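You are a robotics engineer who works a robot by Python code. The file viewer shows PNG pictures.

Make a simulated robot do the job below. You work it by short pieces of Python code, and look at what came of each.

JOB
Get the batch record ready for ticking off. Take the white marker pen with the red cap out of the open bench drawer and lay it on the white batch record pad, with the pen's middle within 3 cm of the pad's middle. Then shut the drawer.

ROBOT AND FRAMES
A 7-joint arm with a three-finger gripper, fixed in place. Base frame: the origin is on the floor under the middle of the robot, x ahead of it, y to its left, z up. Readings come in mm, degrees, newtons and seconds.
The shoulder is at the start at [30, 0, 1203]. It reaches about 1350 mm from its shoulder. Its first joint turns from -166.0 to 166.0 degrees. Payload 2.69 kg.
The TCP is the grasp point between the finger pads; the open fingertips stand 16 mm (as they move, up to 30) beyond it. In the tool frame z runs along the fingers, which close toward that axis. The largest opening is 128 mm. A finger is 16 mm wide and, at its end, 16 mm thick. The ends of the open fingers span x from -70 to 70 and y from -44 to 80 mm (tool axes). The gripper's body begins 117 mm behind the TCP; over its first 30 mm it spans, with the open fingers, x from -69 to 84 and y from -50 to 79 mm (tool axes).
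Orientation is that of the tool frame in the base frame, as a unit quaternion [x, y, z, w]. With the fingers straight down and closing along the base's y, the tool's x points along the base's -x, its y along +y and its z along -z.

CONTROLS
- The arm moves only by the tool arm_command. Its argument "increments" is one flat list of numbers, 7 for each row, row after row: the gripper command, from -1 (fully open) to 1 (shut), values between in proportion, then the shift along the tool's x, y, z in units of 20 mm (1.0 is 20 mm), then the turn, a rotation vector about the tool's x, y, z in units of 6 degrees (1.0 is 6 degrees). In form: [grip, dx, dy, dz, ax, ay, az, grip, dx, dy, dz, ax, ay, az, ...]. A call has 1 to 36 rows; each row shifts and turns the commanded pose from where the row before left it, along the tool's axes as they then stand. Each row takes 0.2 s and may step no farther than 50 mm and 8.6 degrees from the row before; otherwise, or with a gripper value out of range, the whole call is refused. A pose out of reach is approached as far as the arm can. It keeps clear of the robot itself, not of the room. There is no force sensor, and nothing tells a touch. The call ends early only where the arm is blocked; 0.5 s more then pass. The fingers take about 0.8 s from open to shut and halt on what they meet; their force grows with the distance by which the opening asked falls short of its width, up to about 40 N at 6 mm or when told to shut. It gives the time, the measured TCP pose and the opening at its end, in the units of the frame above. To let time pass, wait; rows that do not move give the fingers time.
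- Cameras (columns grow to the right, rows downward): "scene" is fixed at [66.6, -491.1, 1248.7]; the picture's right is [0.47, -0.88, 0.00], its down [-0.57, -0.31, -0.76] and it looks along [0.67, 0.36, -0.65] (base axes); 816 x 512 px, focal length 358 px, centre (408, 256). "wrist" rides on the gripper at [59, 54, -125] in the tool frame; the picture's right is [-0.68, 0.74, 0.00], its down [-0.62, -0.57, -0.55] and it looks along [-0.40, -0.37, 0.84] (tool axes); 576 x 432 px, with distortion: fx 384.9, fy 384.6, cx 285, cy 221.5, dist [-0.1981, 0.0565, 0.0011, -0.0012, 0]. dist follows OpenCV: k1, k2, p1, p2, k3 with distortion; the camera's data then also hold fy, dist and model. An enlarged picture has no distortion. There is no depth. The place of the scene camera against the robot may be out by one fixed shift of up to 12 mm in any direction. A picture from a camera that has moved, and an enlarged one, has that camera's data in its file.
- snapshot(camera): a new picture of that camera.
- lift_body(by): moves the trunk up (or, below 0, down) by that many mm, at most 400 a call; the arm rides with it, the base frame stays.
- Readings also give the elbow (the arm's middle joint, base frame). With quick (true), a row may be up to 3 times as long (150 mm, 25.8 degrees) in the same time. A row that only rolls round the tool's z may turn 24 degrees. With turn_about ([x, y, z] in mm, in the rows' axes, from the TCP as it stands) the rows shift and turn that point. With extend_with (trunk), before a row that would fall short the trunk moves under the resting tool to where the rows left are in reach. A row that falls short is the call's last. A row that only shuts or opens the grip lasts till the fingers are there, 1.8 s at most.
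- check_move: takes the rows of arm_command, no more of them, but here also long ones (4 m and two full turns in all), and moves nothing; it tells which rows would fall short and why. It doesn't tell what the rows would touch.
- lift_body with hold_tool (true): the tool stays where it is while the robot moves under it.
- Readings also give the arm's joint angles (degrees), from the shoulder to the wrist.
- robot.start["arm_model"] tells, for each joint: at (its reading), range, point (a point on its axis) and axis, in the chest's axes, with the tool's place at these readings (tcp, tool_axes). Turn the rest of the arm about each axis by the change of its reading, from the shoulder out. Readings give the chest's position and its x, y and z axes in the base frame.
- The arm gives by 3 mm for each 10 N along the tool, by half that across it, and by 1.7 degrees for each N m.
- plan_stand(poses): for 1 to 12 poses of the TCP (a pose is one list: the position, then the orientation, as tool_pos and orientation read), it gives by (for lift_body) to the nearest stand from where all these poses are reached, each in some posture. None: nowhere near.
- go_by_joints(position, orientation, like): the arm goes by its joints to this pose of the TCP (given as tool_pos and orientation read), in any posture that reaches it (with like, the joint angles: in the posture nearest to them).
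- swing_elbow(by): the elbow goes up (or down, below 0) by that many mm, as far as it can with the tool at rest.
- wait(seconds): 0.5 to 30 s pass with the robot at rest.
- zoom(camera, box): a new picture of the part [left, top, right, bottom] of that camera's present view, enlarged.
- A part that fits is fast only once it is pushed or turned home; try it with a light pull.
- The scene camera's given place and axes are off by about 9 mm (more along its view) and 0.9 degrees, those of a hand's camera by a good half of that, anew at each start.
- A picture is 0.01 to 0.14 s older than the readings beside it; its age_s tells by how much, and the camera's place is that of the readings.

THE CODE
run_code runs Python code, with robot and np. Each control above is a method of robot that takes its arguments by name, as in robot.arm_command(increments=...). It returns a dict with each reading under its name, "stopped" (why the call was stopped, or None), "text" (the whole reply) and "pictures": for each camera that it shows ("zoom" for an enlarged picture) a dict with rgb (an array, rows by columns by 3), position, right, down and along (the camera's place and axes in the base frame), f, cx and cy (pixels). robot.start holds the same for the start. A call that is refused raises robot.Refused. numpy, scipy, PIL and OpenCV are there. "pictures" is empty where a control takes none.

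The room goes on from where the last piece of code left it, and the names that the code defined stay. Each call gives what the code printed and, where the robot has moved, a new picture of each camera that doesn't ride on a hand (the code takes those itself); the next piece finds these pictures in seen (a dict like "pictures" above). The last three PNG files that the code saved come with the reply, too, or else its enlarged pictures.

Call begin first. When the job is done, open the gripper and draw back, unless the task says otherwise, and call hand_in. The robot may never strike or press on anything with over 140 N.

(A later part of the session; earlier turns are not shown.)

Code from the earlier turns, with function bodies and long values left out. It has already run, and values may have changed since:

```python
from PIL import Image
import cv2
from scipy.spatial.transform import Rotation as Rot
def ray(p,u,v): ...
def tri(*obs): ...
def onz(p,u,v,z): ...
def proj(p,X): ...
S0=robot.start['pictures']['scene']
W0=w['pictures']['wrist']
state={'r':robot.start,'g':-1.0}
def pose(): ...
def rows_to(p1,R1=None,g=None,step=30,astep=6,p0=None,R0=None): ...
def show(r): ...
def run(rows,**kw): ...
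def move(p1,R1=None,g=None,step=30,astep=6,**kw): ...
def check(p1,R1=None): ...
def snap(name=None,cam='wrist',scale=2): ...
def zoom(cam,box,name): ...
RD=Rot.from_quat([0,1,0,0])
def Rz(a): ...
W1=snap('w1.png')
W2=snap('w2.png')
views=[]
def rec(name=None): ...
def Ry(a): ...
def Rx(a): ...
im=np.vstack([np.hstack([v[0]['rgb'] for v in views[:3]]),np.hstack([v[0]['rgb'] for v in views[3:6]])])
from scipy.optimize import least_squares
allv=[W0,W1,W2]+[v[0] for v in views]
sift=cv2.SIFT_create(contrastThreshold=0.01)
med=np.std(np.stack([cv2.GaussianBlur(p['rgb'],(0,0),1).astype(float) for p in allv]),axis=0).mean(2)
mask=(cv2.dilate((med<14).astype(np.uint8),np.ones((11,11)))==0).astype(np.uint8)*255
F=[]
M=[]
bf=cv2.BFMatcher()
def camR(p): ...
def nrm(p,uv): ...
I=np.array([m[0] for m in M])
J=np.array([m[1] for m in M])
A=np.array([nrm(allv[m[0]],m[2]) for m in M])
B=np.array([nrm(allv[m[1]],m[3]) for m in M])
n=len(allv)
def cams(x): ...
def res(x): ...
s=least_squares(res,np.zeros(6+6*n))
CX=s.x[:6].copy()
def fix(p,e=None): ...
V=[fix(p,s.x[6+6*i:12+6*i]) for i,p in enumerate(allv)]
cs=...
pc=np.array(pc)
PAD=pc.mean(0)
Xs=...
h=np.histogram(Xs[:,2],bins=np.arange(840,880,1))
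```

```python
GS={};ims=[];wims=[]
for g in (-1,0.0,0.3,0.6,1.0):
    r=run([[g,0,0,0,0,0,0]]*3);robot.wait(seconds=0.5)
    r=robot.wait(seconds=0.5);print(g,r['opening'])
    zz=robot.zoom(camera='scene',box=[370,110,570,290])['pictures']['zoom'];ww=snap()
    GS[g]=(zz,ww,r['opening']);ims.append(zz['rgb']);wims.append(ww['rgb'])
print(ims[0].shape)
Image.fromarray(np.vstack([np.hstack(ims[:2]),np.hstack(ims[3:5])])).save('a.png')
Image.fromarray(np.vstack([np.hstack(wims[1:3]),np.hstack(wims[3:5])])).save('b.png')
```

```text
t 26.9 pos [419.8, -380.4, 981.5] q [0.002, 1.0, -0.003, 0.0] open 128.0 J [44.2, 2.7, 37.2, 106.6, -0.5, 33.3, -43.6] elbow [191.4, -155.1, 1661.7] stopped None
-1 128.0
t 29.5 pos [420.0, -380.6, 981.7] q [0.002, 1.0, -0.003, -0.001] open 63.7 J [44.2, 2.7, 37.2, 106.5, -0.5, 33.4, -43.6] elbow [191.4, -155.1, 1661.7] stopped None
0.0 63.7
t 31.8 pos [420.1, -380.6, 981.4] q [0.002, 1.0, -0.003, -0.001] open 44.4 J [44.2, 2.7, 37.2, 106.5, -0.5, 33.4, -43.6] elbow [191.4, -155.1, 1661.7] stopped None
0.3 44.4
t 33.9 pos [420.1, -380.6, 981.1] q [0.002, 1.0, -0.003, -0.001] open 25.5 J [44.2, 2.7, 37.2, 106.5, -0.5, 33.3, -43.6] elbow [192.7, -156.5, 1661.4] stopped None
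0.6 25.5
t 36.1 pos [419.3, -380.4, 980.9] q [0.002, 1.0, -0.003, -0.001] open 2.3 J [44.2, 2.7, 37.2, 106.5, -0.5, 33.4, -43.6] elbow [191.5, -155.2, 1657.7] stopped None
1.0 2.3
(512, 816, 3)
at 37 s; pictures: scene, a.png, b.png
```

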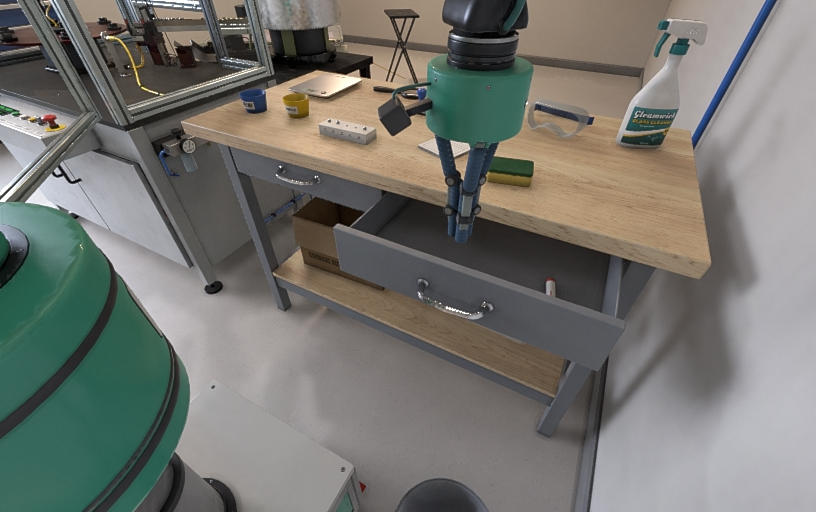

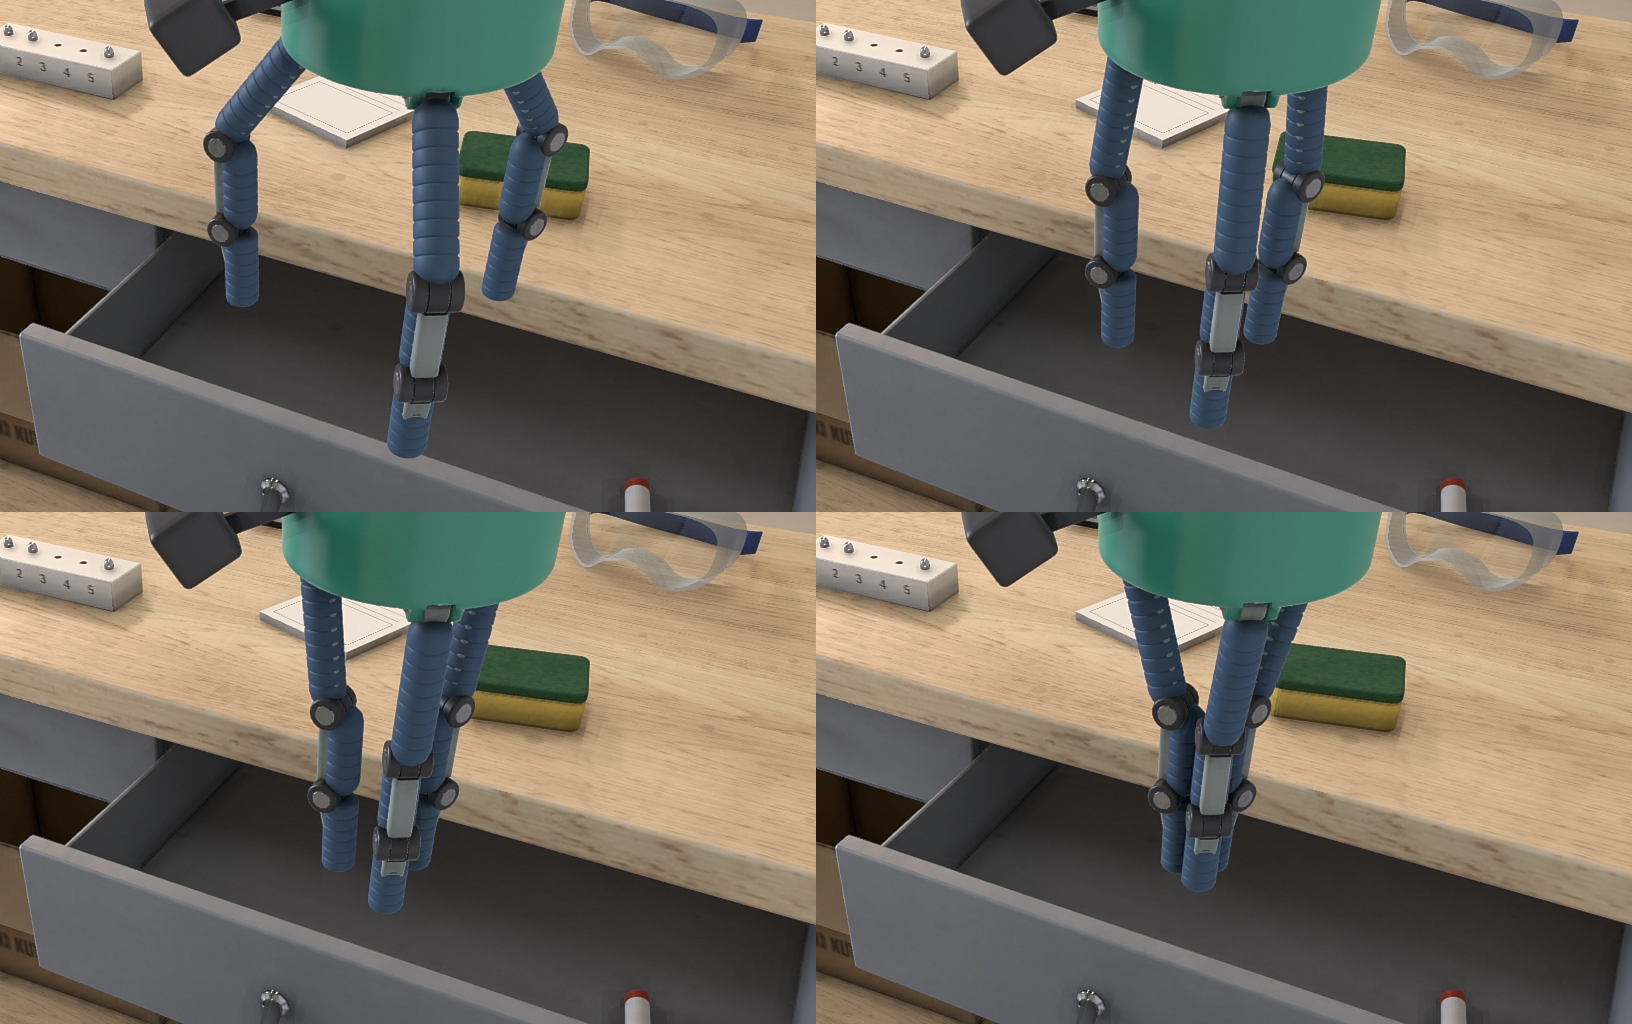

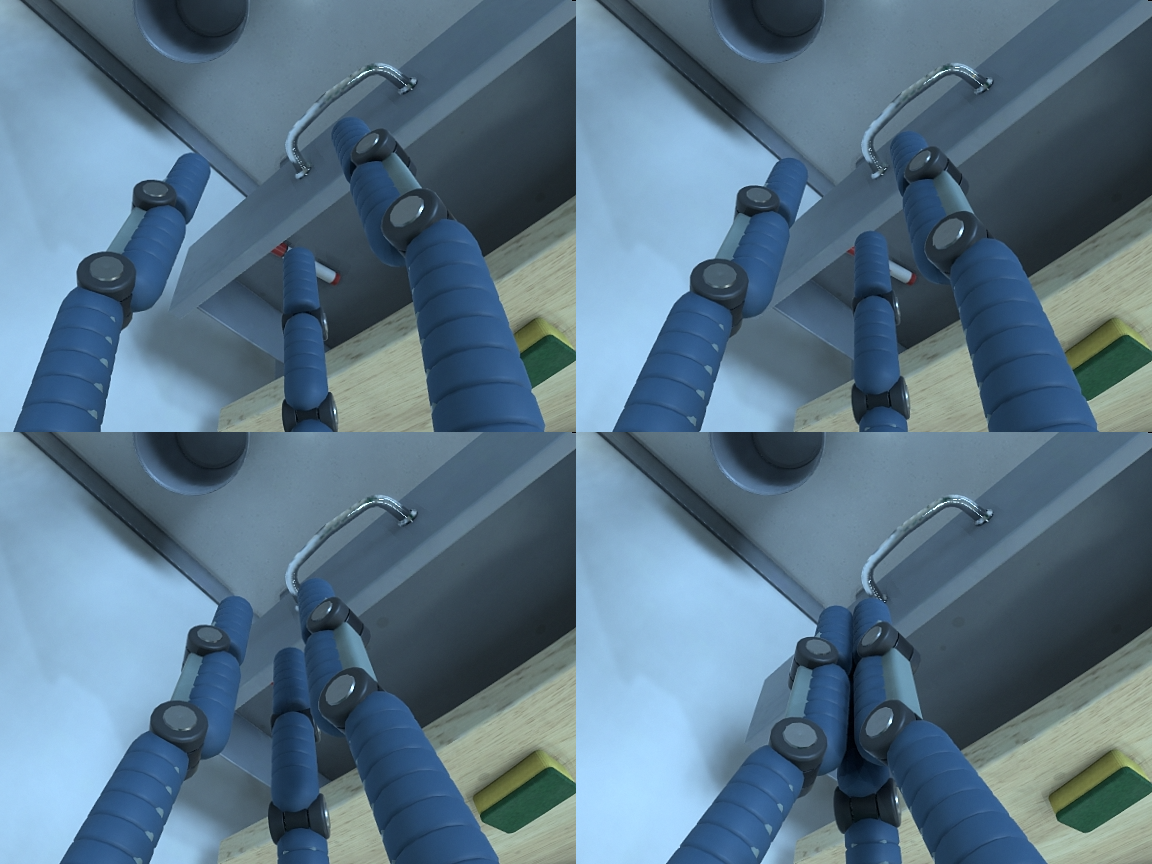

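```python
print('edge',[onz(V[3],u/2,v/2,861) for u,v in [(121,721),(480,398),(722,172)]],[onz(V[2],u/2,v/2,861) for u,v in [(367,649),(760,348),(1100,90)]])
RG=Rz(13)*RD
r=move([560,-500,980],RG,g=-1);state['r']=robot.wait(seconds=0.5)
P1=fix(snap('p1.png'))
r=move([590,-540,915],RG,g=-1);state['r']=robot.wait(seconds=0.5)
P2=fix(snap('p2.png'))
```

```text
edge [array([ 660.9, -727.7,  861. ]), array([ 660.1, -271.4,  861. ]), array([652.5, -96.8, 861. ])] [array([ 663. , -730.4,  861. ]), array([ 660.2, -388.4,  861. ]), array([ 662.5, -171.8,  861. ])]
t 39.0 pos [560.8, -499.2, 980.1] q [-0.116, 0.993, 0.003, -0.002] open 128.1 J [43.2, 21.2, 30.6, 84.2, 0.0, 44.2, -56.4] elbow [278.0, -232.0, 1597.0] stopped None
t 40.5 pos [589.9, -540.5, 914.1] q [-0.115, 0.993, 0.003, -0.001] open 128.1 J [44.0, 30.2, 30.2, 76.9, 0.1, 42.9, -57.2] elbow [316.9, -276.9, 1536.9] stopped None
at 41 s; pictures: scene, p1.png, p2.png
```

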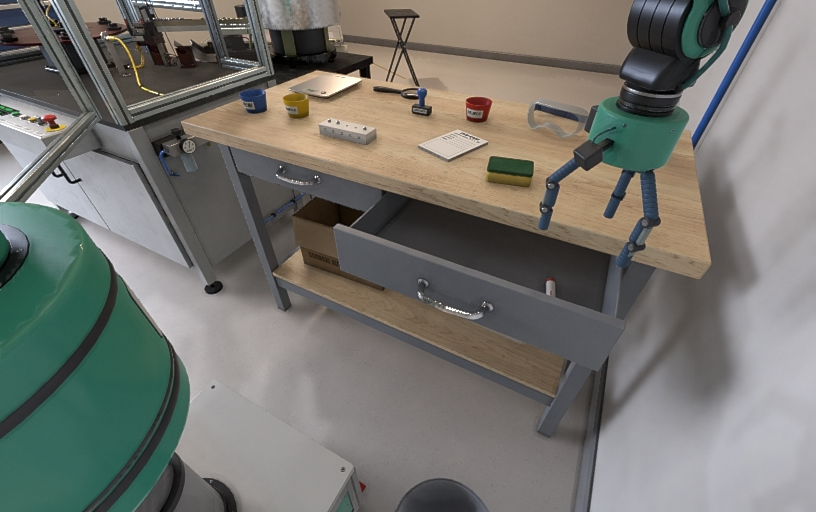

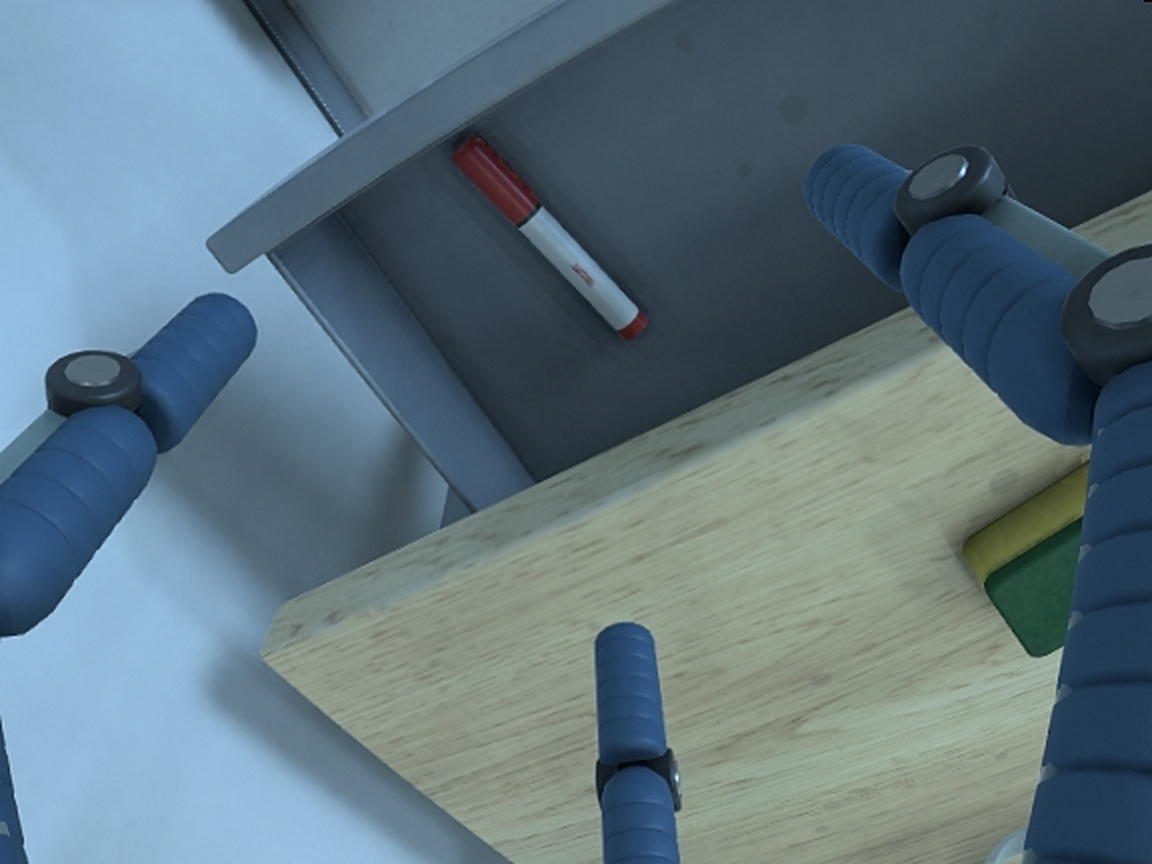

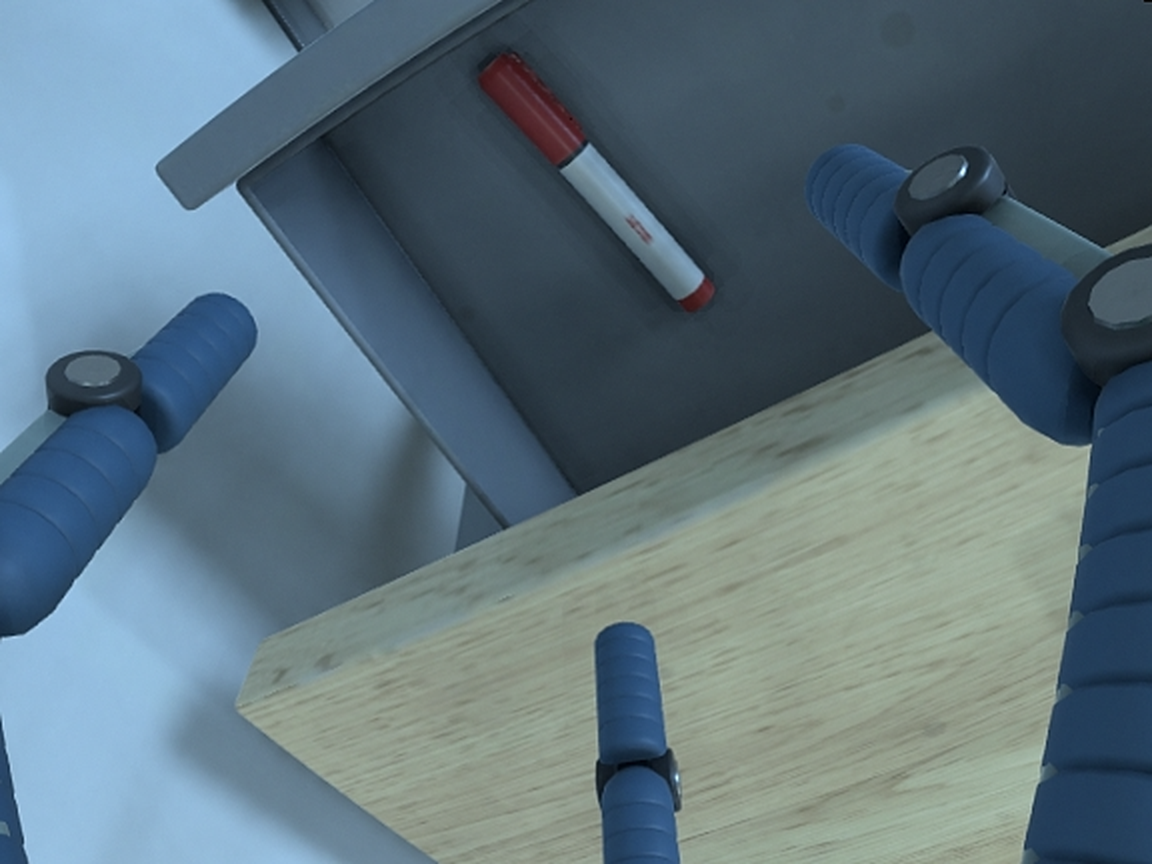

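```python
def h(u,v): return ((u+0.5)/2-0.5,(v+0.5)/2-0.5)
print('spot big',tri((P1,*h(793,108)),(P2,*h(897,29)),(V[2],*h(659,187)),(V[3],*h(334,336)),(V[1],*h(782,362))))
print('spot small',tri((P1,*h(744,171)),(P2,*h(836,103)),(V[2],*h(636,239)),(V[3],*h(324,379))))
print('end',tri((P1,*h(637,330)),(P2,*h(703,300)),(V[2],*h(589,368)),(V[3],*h(304,484)),(V[1],*h(713,508))))
print('joint',tri((P1,*h(529,215)),(P2,*h(572,155)),(V[2],*h(491,308)),(V[3],*h(211,436)),(V[1],*h(629,461))))
for p,pts in [(P2,[(494,62),(572,155),(703,300),(561,171),(590,144),(679,301),(707,276),(557,165),(587,139)]),(P1,[(465,146),(529,215),(637,330)])]:
    print([onz(p,*h(*q),721) for q in pts])
print('side wall floor',onz(P2,*h(578,492),712),onz(P2,*h(327,138),712))
print('side top',tri((P1,*h(269,254)),(P2,*h(239,184)),(V[2],*h(316,380))))
Zp=fix(zoom('wrist',[215,10,385,170],'z.png'))
```

```text
spot big (array([ 595.8, -386.2,  710.4]), array([1. , 0.7, 0.5, 0.5, 1.3]))
spot small (array([ 613.2, -421.6,  710.8]), array([0.3, 0.2, 0.2, 0.2]))
end (array([ 661.8, -509.9,  721.1]), array([0.6, 0.8, 1. , 1.4, 2. ]))
joint (array([ 577.6, -528.8,  720.4]), array([0.8, 0.5, 0.8, 0.8, 0.6]))
[array([ 529.9, -536.9,  721. ]), array([ 577.5, -529.2,  721. ]), array([ 662.5, -510.4,  721. ]), array([ 581. , -536.5,  721. ]), array([ 577.2, -520.6,  721. ]), array([ 657.6, -520.1,  721. ]), array([ 652.9, -503.9,  721. ]), array([ 578. , -536.7,  721. ]), array([ 574.8, -520.7,  721. ])]
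[array([ 530.4, -537. ,  721. ]), array([ 576.7, -528.2,  721. ]), array([ 661.8, -510.5,  721. ])]
side wall floor [ 733.2 -615.3  712. ] [ 519.  -614.9  712. ]
side top (array([ 514.4, -613.6,  806.3]), array([0.3, 0.2, 0.1]))
at 41 s; pictures: z.png
```

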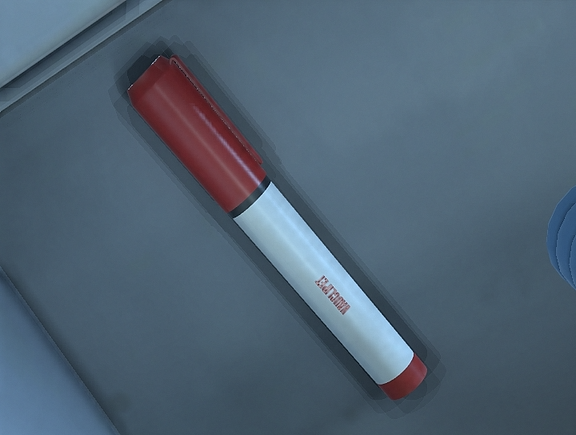

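```python
e=[onz(Zp,*q,720) for q in [(236,218),(272,183),(381,385),(413,352)]];print(e)
a=(e[0]+e[1])/2;b=(e[2]+e[3])/2;u=(b-a)/np.linalg.norm(b-a);ang=np.degrees(np.arctan2(u[1],u[0]));print(a,b,ang)
RG=Rz(ang)*RD;ty=RG.apply([0,1,0])
GP=a+u*(602-a[0])/u[0];T=GP-5.5*ty;print(GP,T)
r=run([[0.125,0,0,0,0,0,0]]*4)
T0=T-12*u
r=move([T0[0],T0[1],910],RG)
r=move([T0[0],T0[1],790],RG,step=15);state['r']=robot.wait(seconds=0.5)
P3=fix(snap('p3.png'))
zoom('scene',[480,130,720,340],'z.png')
```

```text
[array([ 581.1, -536.2,  720. ]), array([ 577.5, -520.6,  720. ]), array([ 657.9, -520.2,  720. ]), array([ 652.3, -504.9,  720. ])]
[ 579.3 -528.4  720. ] [ 655.1 -512.6  720. ] 11.79288070985775
[ 602.  -523.6  720. ] [ 603.1 -529.   720. ]
t 42.7 pos [590.0, -540.6, 914.2] q [-0.115, 0.993, 0.001, 0.001] open 56.2 J [44.0, 30.1, 30.3, 77.0, 0.0, 42.7, -57.2] elbow [316.9, -276.9, 1536.9] stopped None
t 43.3 pos [590.4, -531.2, 909.5] q [-0.1, 0.995, 0.0, 0.0] open 56.2 J [43.5, 29.8, 30.7, 77.6, 0.0, 42.0, -55.1] elbow [317.8, -275.3, 1538.0] stopped None
t 45.4 pos [591.3, -531.5, 791.0] q [-0.101, 0.995, 0.001, -0.001] open 56.2 J [43.4, 38.3, 33.3, 73.6, 0.0, 35.0, -55.1] elbow [356.1, -306.4, 1465.4] stopped None
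at 46 s; pictures: scene, p3.png, z.png
```

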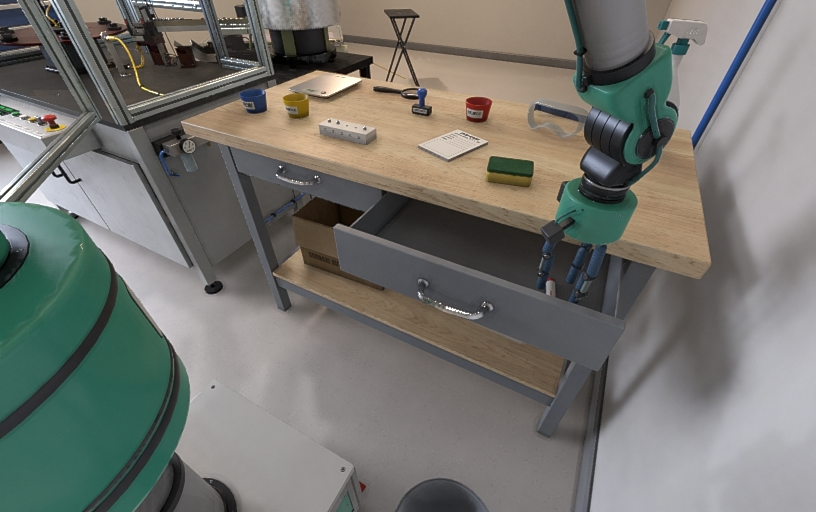

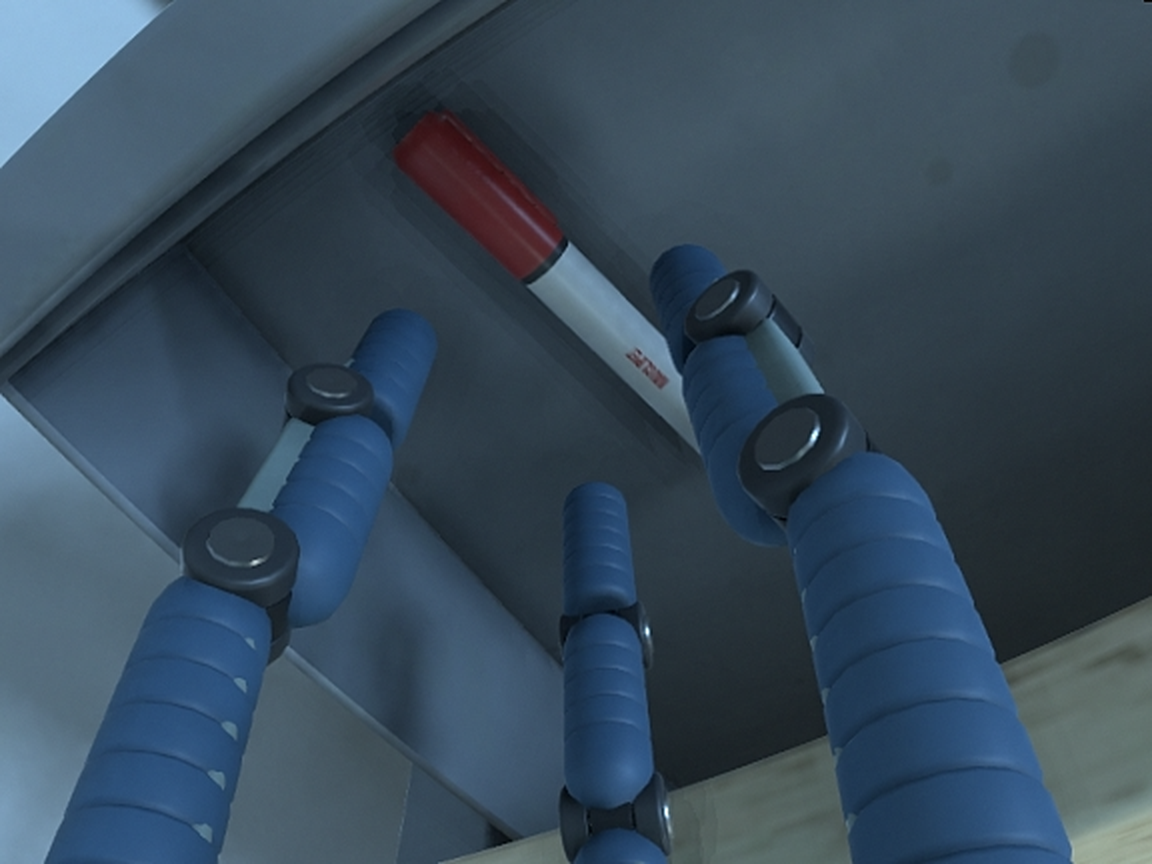

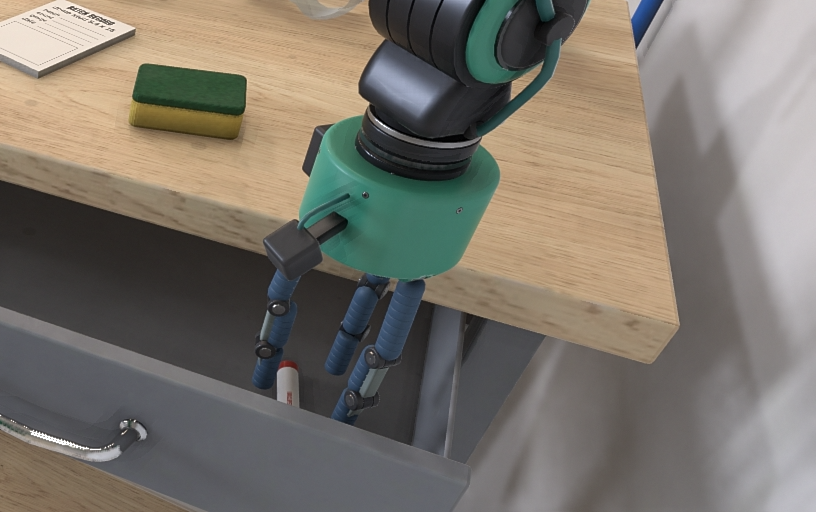

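```python
Zs=zoom('scene',[540,165,660,255],'z.png')
def totool(p,pp,RR):
    q=dict(p);q['position']=RR.inv().apply(p['position']-pp)
    for k in('right','down','along'):q[k]=RR.inv().apply(p[k])
    return q
pp,RR=pose()
Image.fromarray(S0['rgb'][0:200,660:816]).resize((780,1000),Image.LANCZOS).save('s.png')
print([onz(P3,*h(*q),720) for q in [(527,285),(569,243),(690,447),(665,340),(415,132)]])
print(tri((P3,*h(1035,60)),(P1,*h(793,108)),(P2,*h(897,29)),(V[2],*h(659,187)),(V[3],*h(334,336))))
print(tri((P3,*h(939,172)),(P1,*h(744,171)),(P2,*h(836,103)),(V[2],*h(636,239)),(V[3],*h(324,379))))
```

```text
[array([ 581.4, -535.7,  720. ]), array([ 577.2, -519.6,  720. ]), array([ 652.5, -521.7,  720. ]), array([ 615.9, -511.2,  720. ]), array([ 531.3, -537. ,  720. ])]
(array([ 596. , -385.9,  711.9]), array([0.9, 1. , 0.8, 0.1, 0.1]))
(array([ 613.1, -421.4,  711.4]), array([0.6, 0.3, 0.5, 0.3, 0.3]))
at 46 s; pictures: z.png, s.png
```

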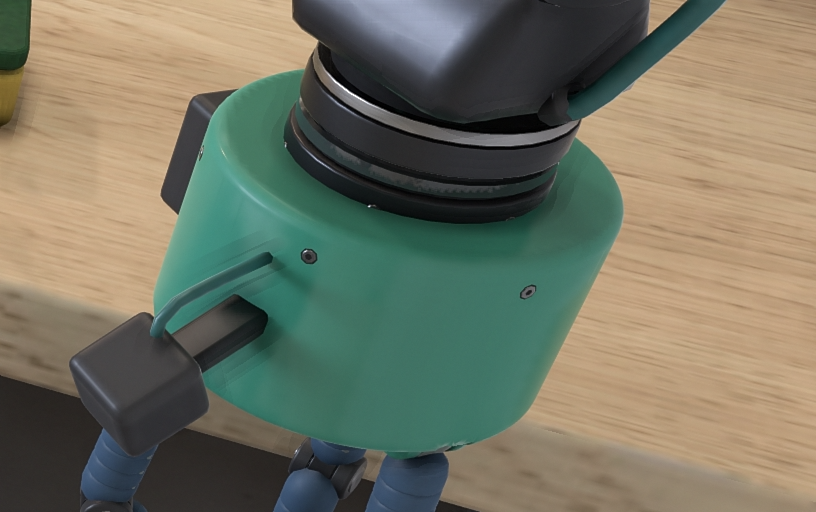

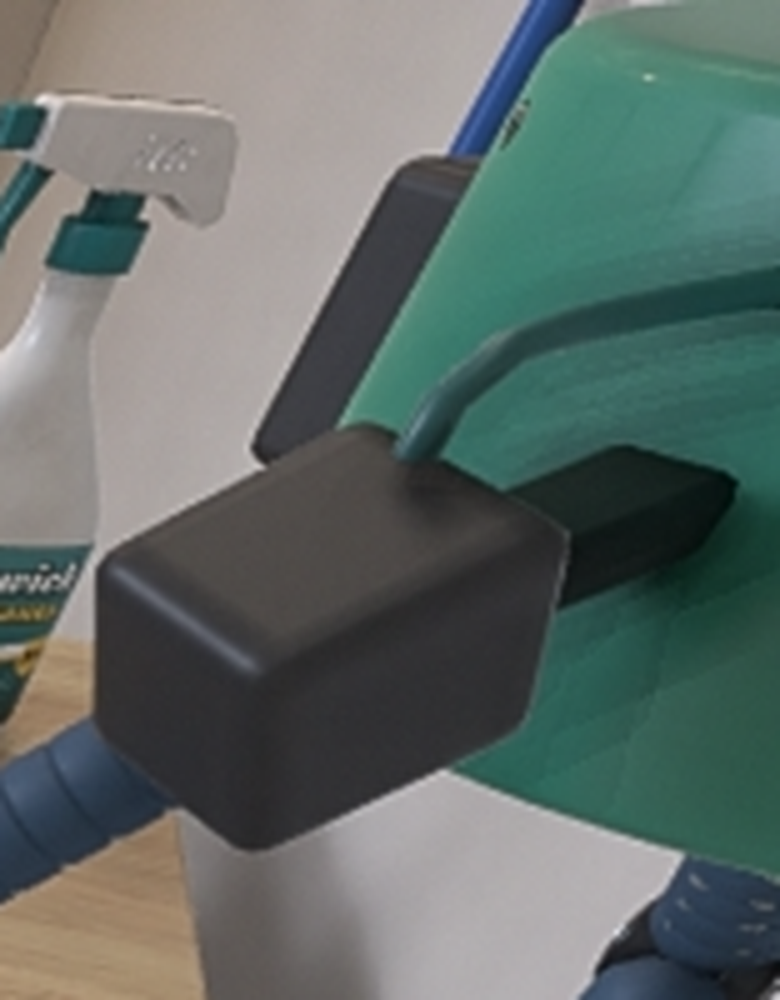

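```python
A0=totool(S0,np.array(robot.start['tool_pos']),Rot.from_quat(robot.start['orientation']));A1=totool(Zs,pp,RR)
def s5(u,v): return (660+(u+.5)/5-.5,(v+.5)/5-.5)
print('box low',tri((A0,*s5(252,452)),(A1,162,197)))
print('box top',tri((A0,*s5(402,163)),(A1,192,98)))
print('cam low corner',tri((A0,*s5(252,850)),(A1,135,455)))
print('screw',tri((A0,*s5(515,122)),(A1,202,153)))
```

```text
box low (array([ -81.8,   50.6, -130.1]), array([0.6, 0.6]))
box top (array([ -77.7,   51.4, -165.8]), array([0.7, 0.7]))
cam low corner (array([  42.1,   57.2, -122.4]), array([1., 1.]))
screw (array([ -26.,   53., -176.]), array([0.6, 0.6]))
at 46 s; pictures: none, as the robot has not moved
```

```python
T=T-1.0*u+0.5*ty
r=move([T[0],T[1],765],RG,step=10);state['r']=robot.wait(seconds=0.5)
r=move([T[0],T[1],744],RG,step=5);state['r']=robot.wait(seconds=0.5);show(state['r'])
P4=fix(snap('p4.png'))
Zs=zoom('scene',[500,170,680,330],'z.png')
```

```text
t 46.9 pos [602.4, -527.7, 764.8] q [-0.106, 0.994, -0.003, 0.0] open 56.2 J [42.7, 40.7, 33.6, 71.9, -0.3, 33.5, -54.6] elbow [365.0, -310.4, 1441.8] stopped None
t 48.8 pos [601.5, -528.5, 742.6] q [-0.101, 0.995, 0.002, -0.001] open 56.2 J [42.8, 42.8, 33.6, 70.6, 0.1, 33.3, -54.5] elbow [373.2, -315.2, 1425.2] stopped None
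t 49.3 pos [601.5, -528.3, 742.6] q [-0.101, 0.995, 0.002, -0.001] open 56.2 J [42.8, 42.8, 33.6, 70.6, 0.0, 33.3, -54.4] elbow [373.2, -315.2, 1425.2] stopped None
at 49 s; pictures: scene, p4.png, z.png
```

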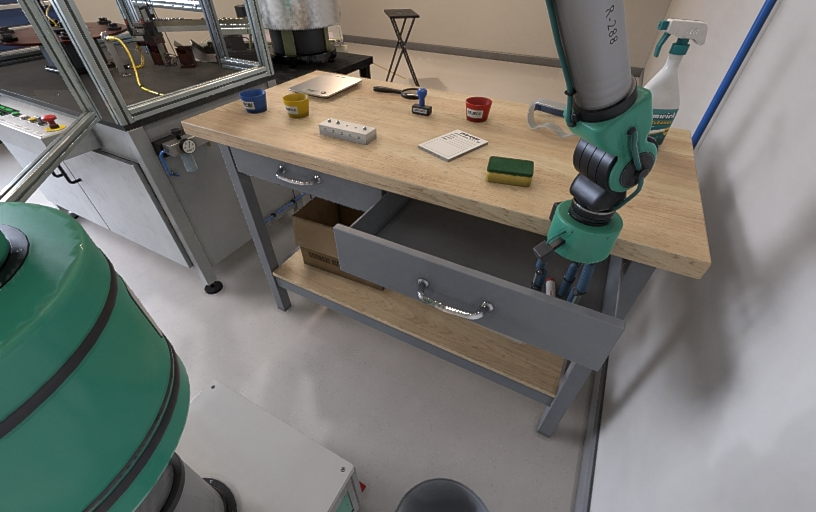

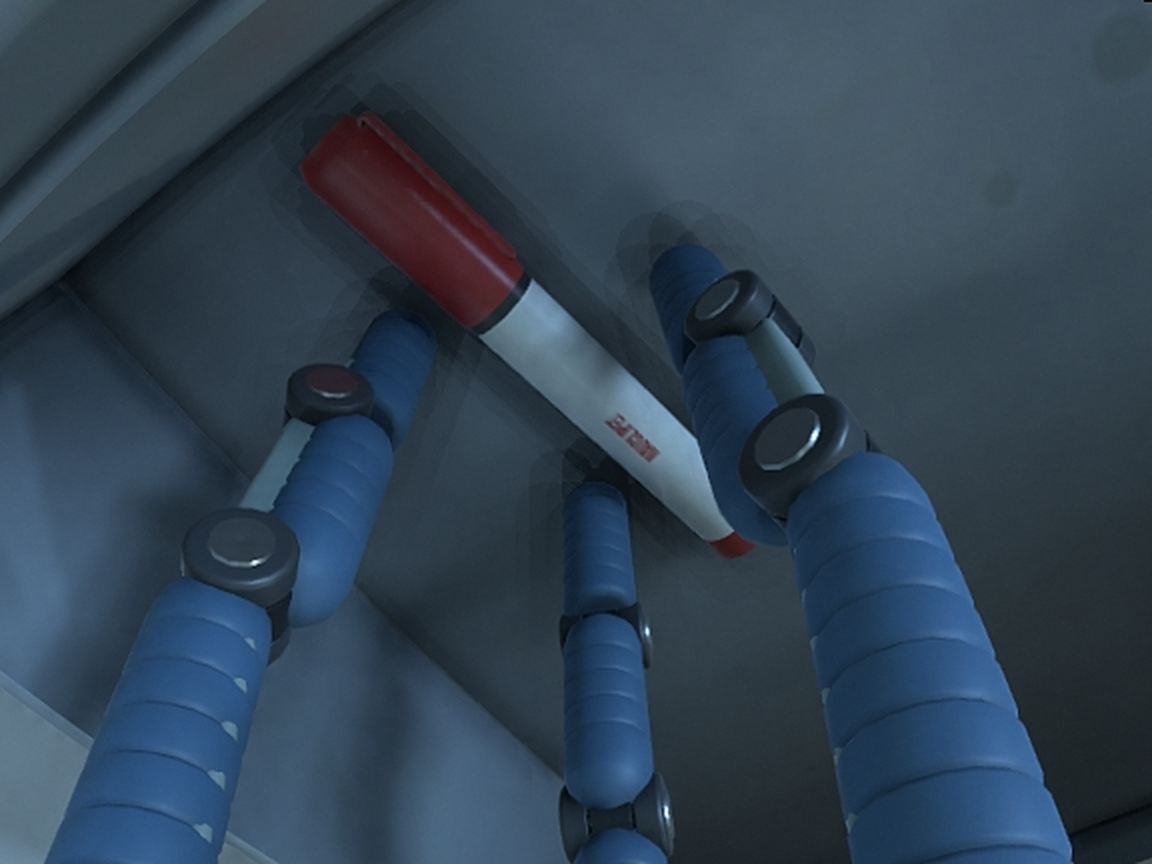

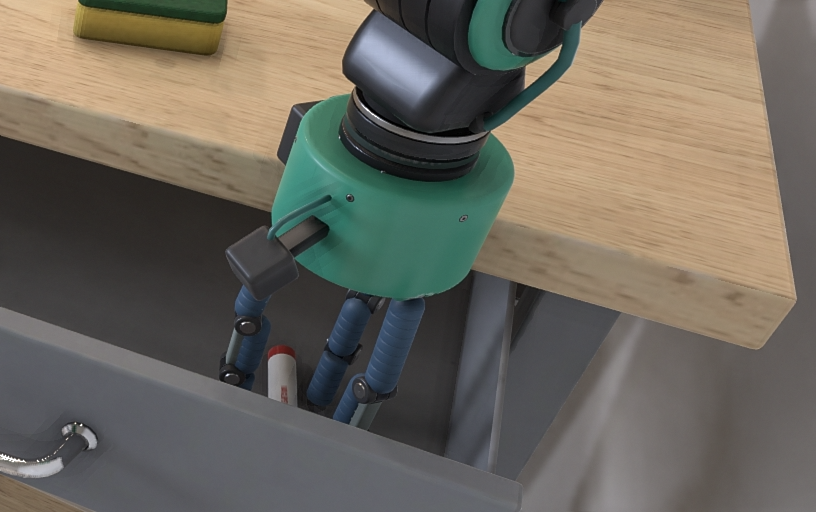

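```python
r=run([[g,0,0,0,0,0,0] for g in (0.25,0.35,0.45,0.5,0.55,0.6,0.65,0.7,0.72,0.72,0.72)])
state['r']=robot.wait(seconds=0.5);show(state['r'])
P5=fix(snap('p5.png'))
```

```text
t 51.9 pos [601.3, -528.0, 742.8] q [-0.102, 0.995, 0.003, -0.002] open 27.1 J [42.8, 42.8, 33.6, 70.7, 0.1, 33.4, -54.5] elbow [372.6, -317.5, 1427.9] stopped None
t 52.4 pos [601.3, -528.0, 742.8] q [-0.102, 0.995, 0.003, -0.002] open 27.1 J [42.8, 42.8, 33.6, 70.7, 0.1, 33.4, -54.5] elbow [372.6, -317.5, 1427.9] stopped None
at 52 s; pictures: scene, p5.png
```

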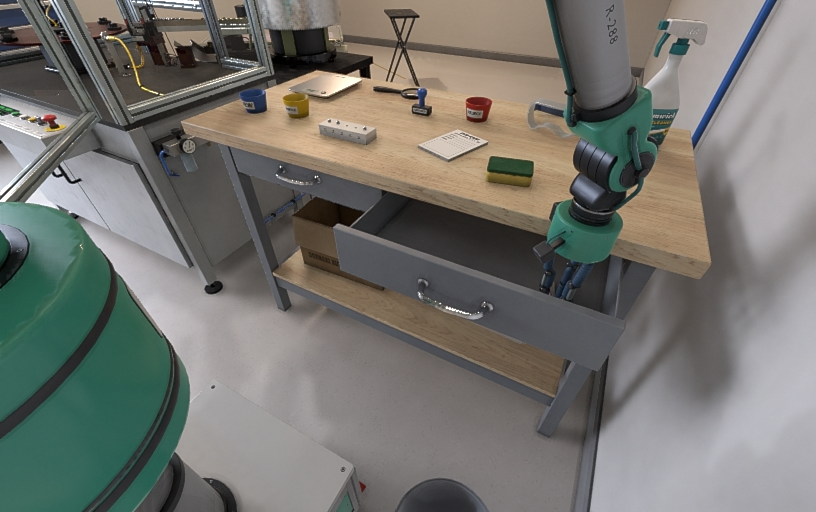

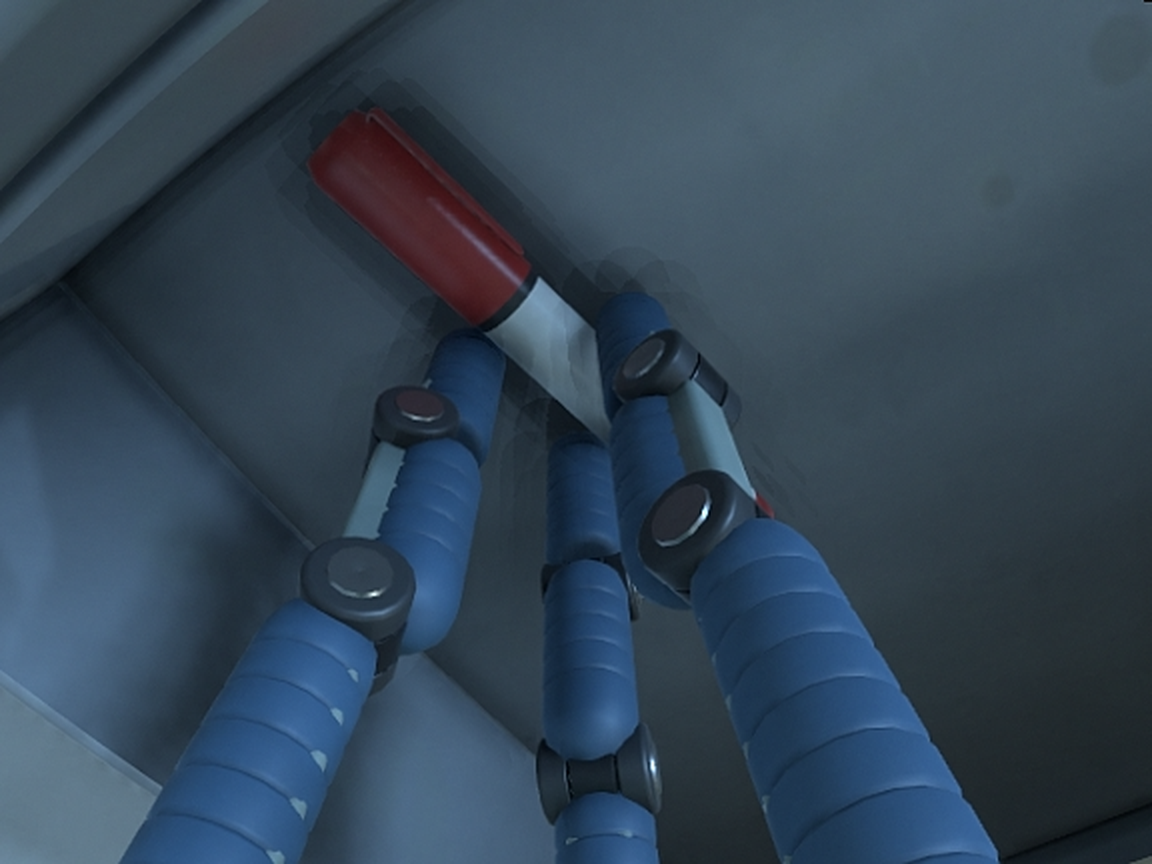

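```python
PENREL=(pose()[0][2]-720)
p,_=pose()
r=move([p[0]-4,p[1]+2,775],RG,step=8)
P6=fix(snap('p6.png'))
r=move([591,-515,785],Rz(47)*RD,step=8,astep=4);state['r']=robot.wait(seconds=0.5)
P7=fix(snap('p7.png'))
```

```text
t 53.8 pos [598.3, -526.4, 775.7] q [-0.102, 0.995, -0.002, -0.001] open 27.1 J [42.8, 39.4, 33.7, 73.0, -0.2, 33.9, -54.2] elbow [361.9, -306.5, 1454.5] stopped None
t 55.9 pos [591.0, -515.1, 785.5] q [-0.398, 0.917, -0.003, 0.001] open 27.1 J [42.5, 37.3, 34.3, 75.1, 0.0, 33.1, -89.4] elbow [355.5, -299.7, 1468.5] stopped None
at 56 s; pictures: scene, p6.png, p7.png
```

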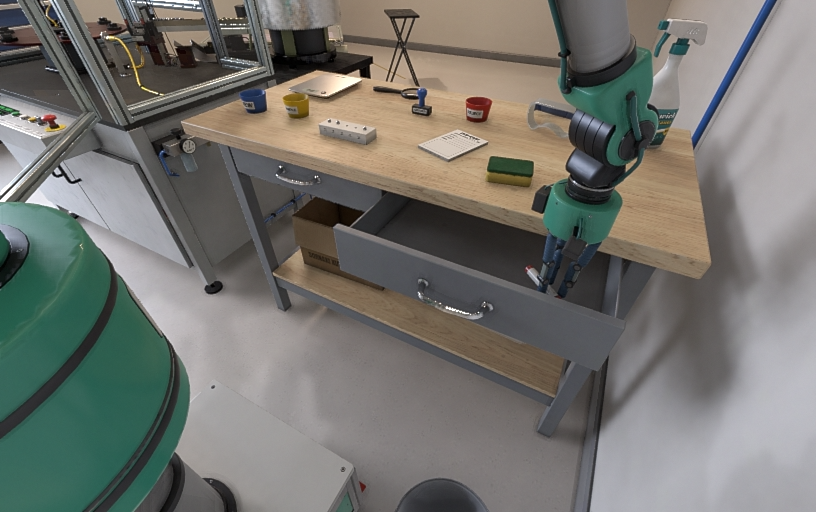

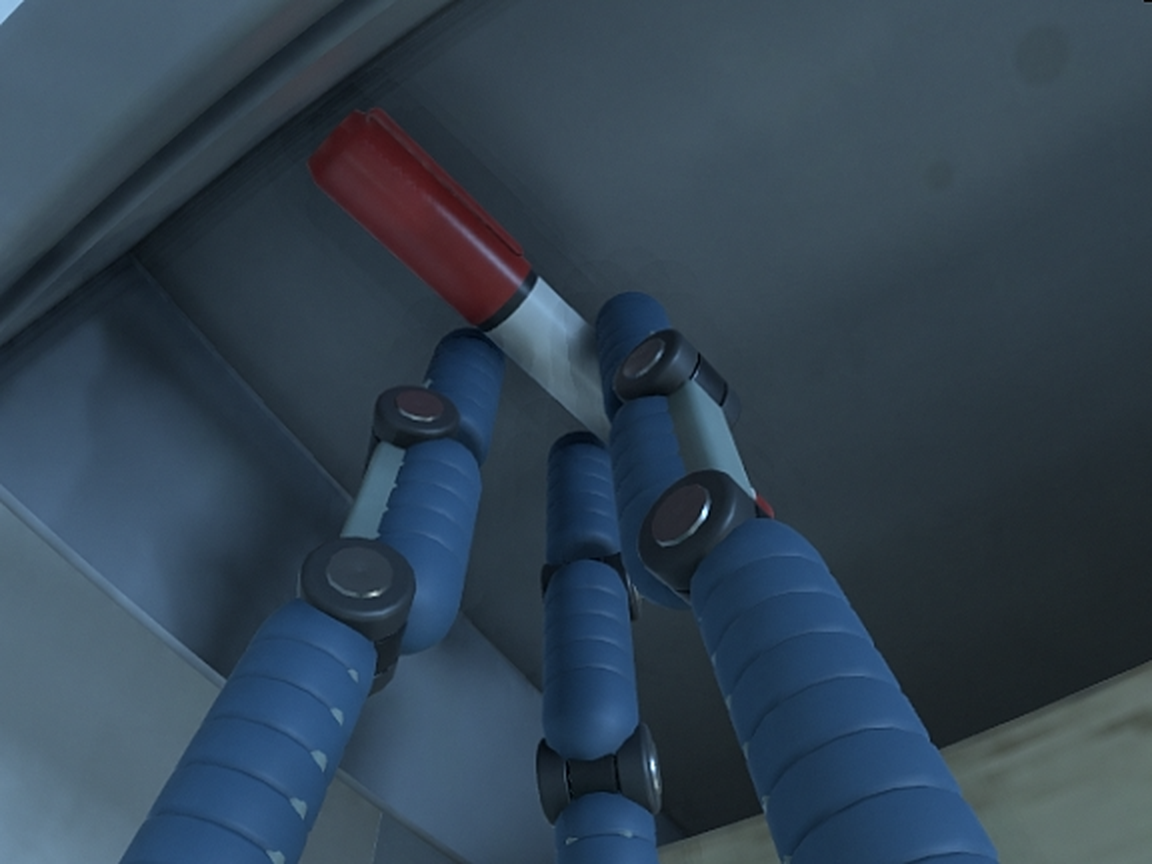

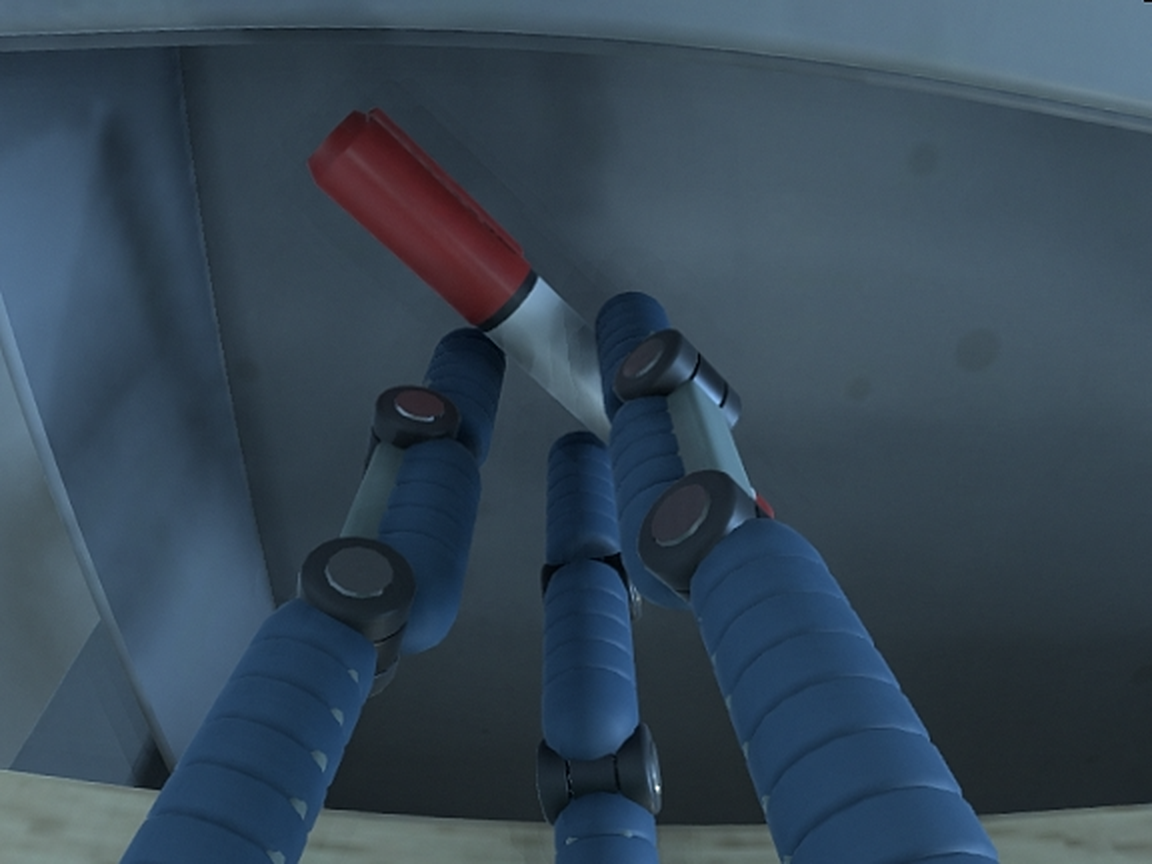

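```python
r=move([589,-515,1000],Rz(47)*RD,step=20)
RP=Rz(-20)*RD
TP=PAD-RP.apply([6,5.5,0]);print(TP)
check([TP[0],TP[1],1000],RP)
r=move([TP[0],TP[1],1000],RP,step=25,astep=5)
r=move([TP[0],TP[1],935],RP,step=15);state['r']=robot.wait(seconds=0.5)
P8=fix(snap('p8.png'))
```

```text
t 59.1 pos [588.1, -516.0, 999.0] q [-0.401, 0.916, 0.0, 0.002] open 27.1 J [42.7, 23.3, 28.8, 80.5, 0.2, 47.4, -90.1] elbow [290.6, -242.0, 1593.3] stopped None
[ 877.6 -198.6  870.4]
every row is in reach
t 63.1 pos [880.0, -199.3, 998.3] q [0.172, 0.985, -0.002, -0.003] open 27.1 J [13.1, 37.0, 22.4, 64.4, -0.2, 56.5, 6.9] elbow [445.4, -97.8, 1524.3] stopped None
t 64.5 pos [876.1, -196.7, 934.7] q [0.176, 0.984, 0.002, 0.0] open 27.1 J [13.2, 39.4, 24.5, 64.6, 0.3, 51.5, 6.9] elbow [461.4, -98.2, 1494.6] stopped None
at 65 s; pictures: scene, p8.png
```

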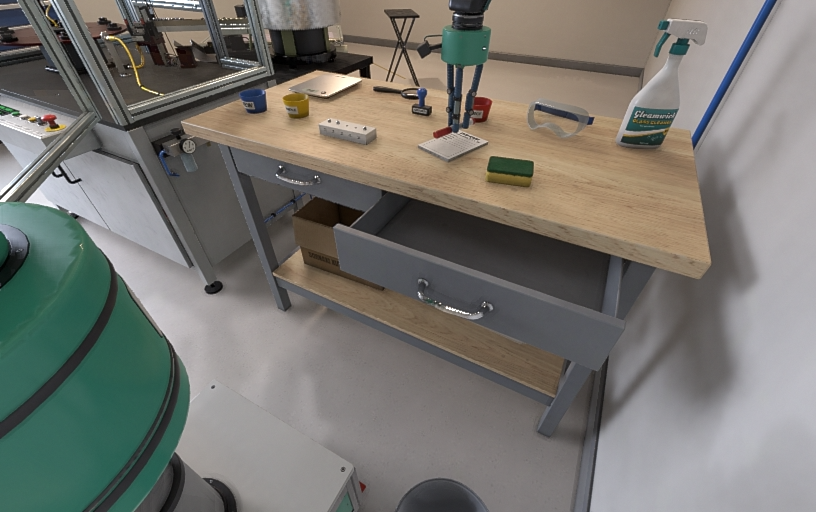

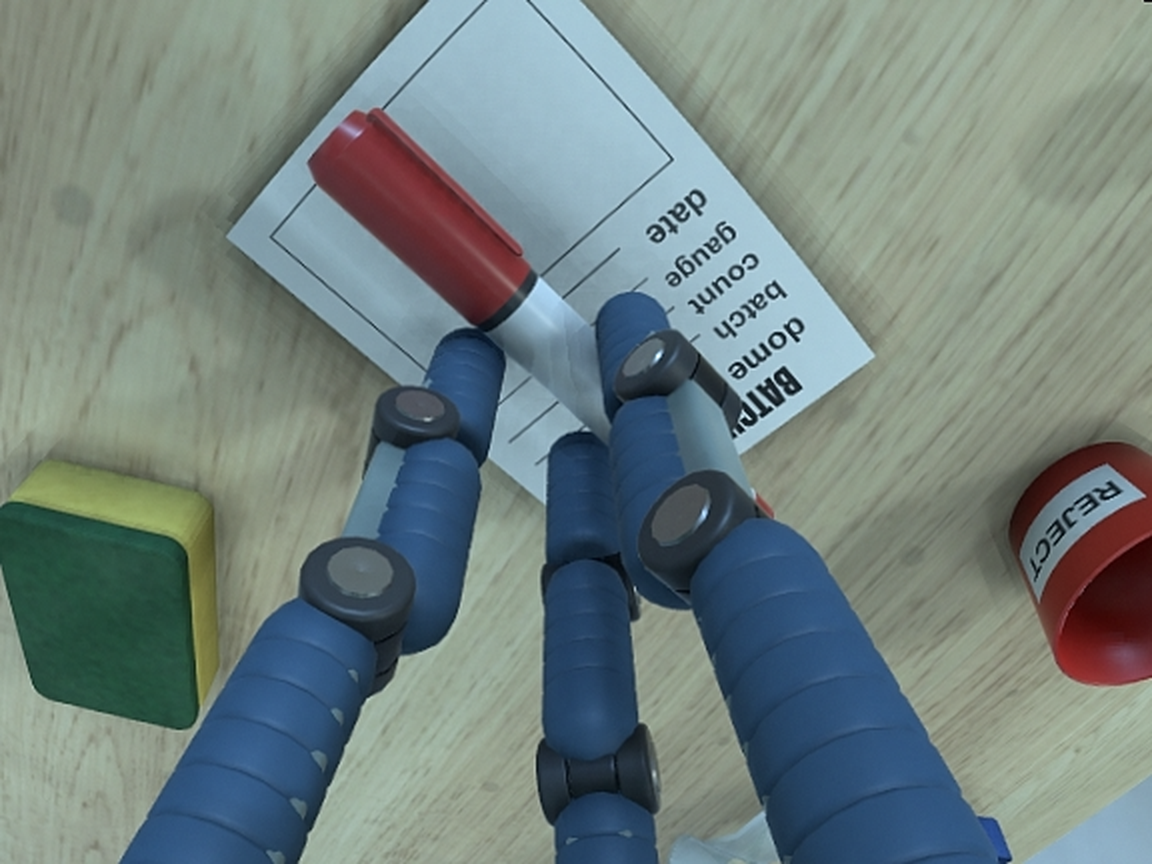

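```python
print(onz(P8,*h(226,236),870.5),onz(P8,*h(874,355),870.5),pc)
print(tri((P8,*h(226,236)),*[(V[i],*cs[i][0]) for i in cs]),tri((P8,*h(874,355)),*[(V[i],*cs[i][2]) for i in cs]))
r=move([TP[0],TP[1],908],RP,step=8);state['r']=robot.wait(seconds=0.5)
r=move([TP[0],TP[1],902],RP,step=3);state['r']=robot.wait(seconds=0.5);show(state['r'])
P9=fix(snap('p9.png'))
Zs=zoom('scene',[400,100,520,175],'z.png')
```

```text
[ 786.1 -214.8  870.5] [ 962.1 -167.   870.5] [[ 786.9 -214.8  869.1]
 [ 822.5 -117.5  870.3]
 [ 961.9 -167.7  870.4]
 [ 924.2 -265.6  872. ]]
(array([ 786.5, -214.7,  869.8]), array([0.6, 0.7, 0.8, 1.2, 1.2, 1.6, 0.5])) (array([ 962.1, -167.6,  870.1]), array([0.6, 0.2, 0.3, 0.5, 0.5, 0.9, 0.5]))
t 66.2 pos [879.0, -198.7, 908.9] q [0.172, 0.985, -0.001, 0.001] open 27.1 J [13.1, 41.1, 25.0, 63.9, -0.2, 49.8, 6.8] elbow [470.3, -101.9, 1482.1] stopped None
t 67.4 pos [877.3, -198.8, 904.5] q [0.171, 0.985, -0.001, 0.0] open 27.1 J [13.1, 41.4, 25.0, 63.7, -0.1, 49.9, 6.7] elbow [471.3, -102.7, 1479.4] stopped None
t 67.9 pos [877.4, -198.9, 904.5] q [0.171, 0.985, 0.0, -0.001] open 27.1 J [13.2, 41.4, 25.0, 63.7, 0.0, 50.0, 6.7] elbow [471.3, -102.7, 1479.4] stopped None
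at 68 s; pictures: scene, p9.png, z.png
```

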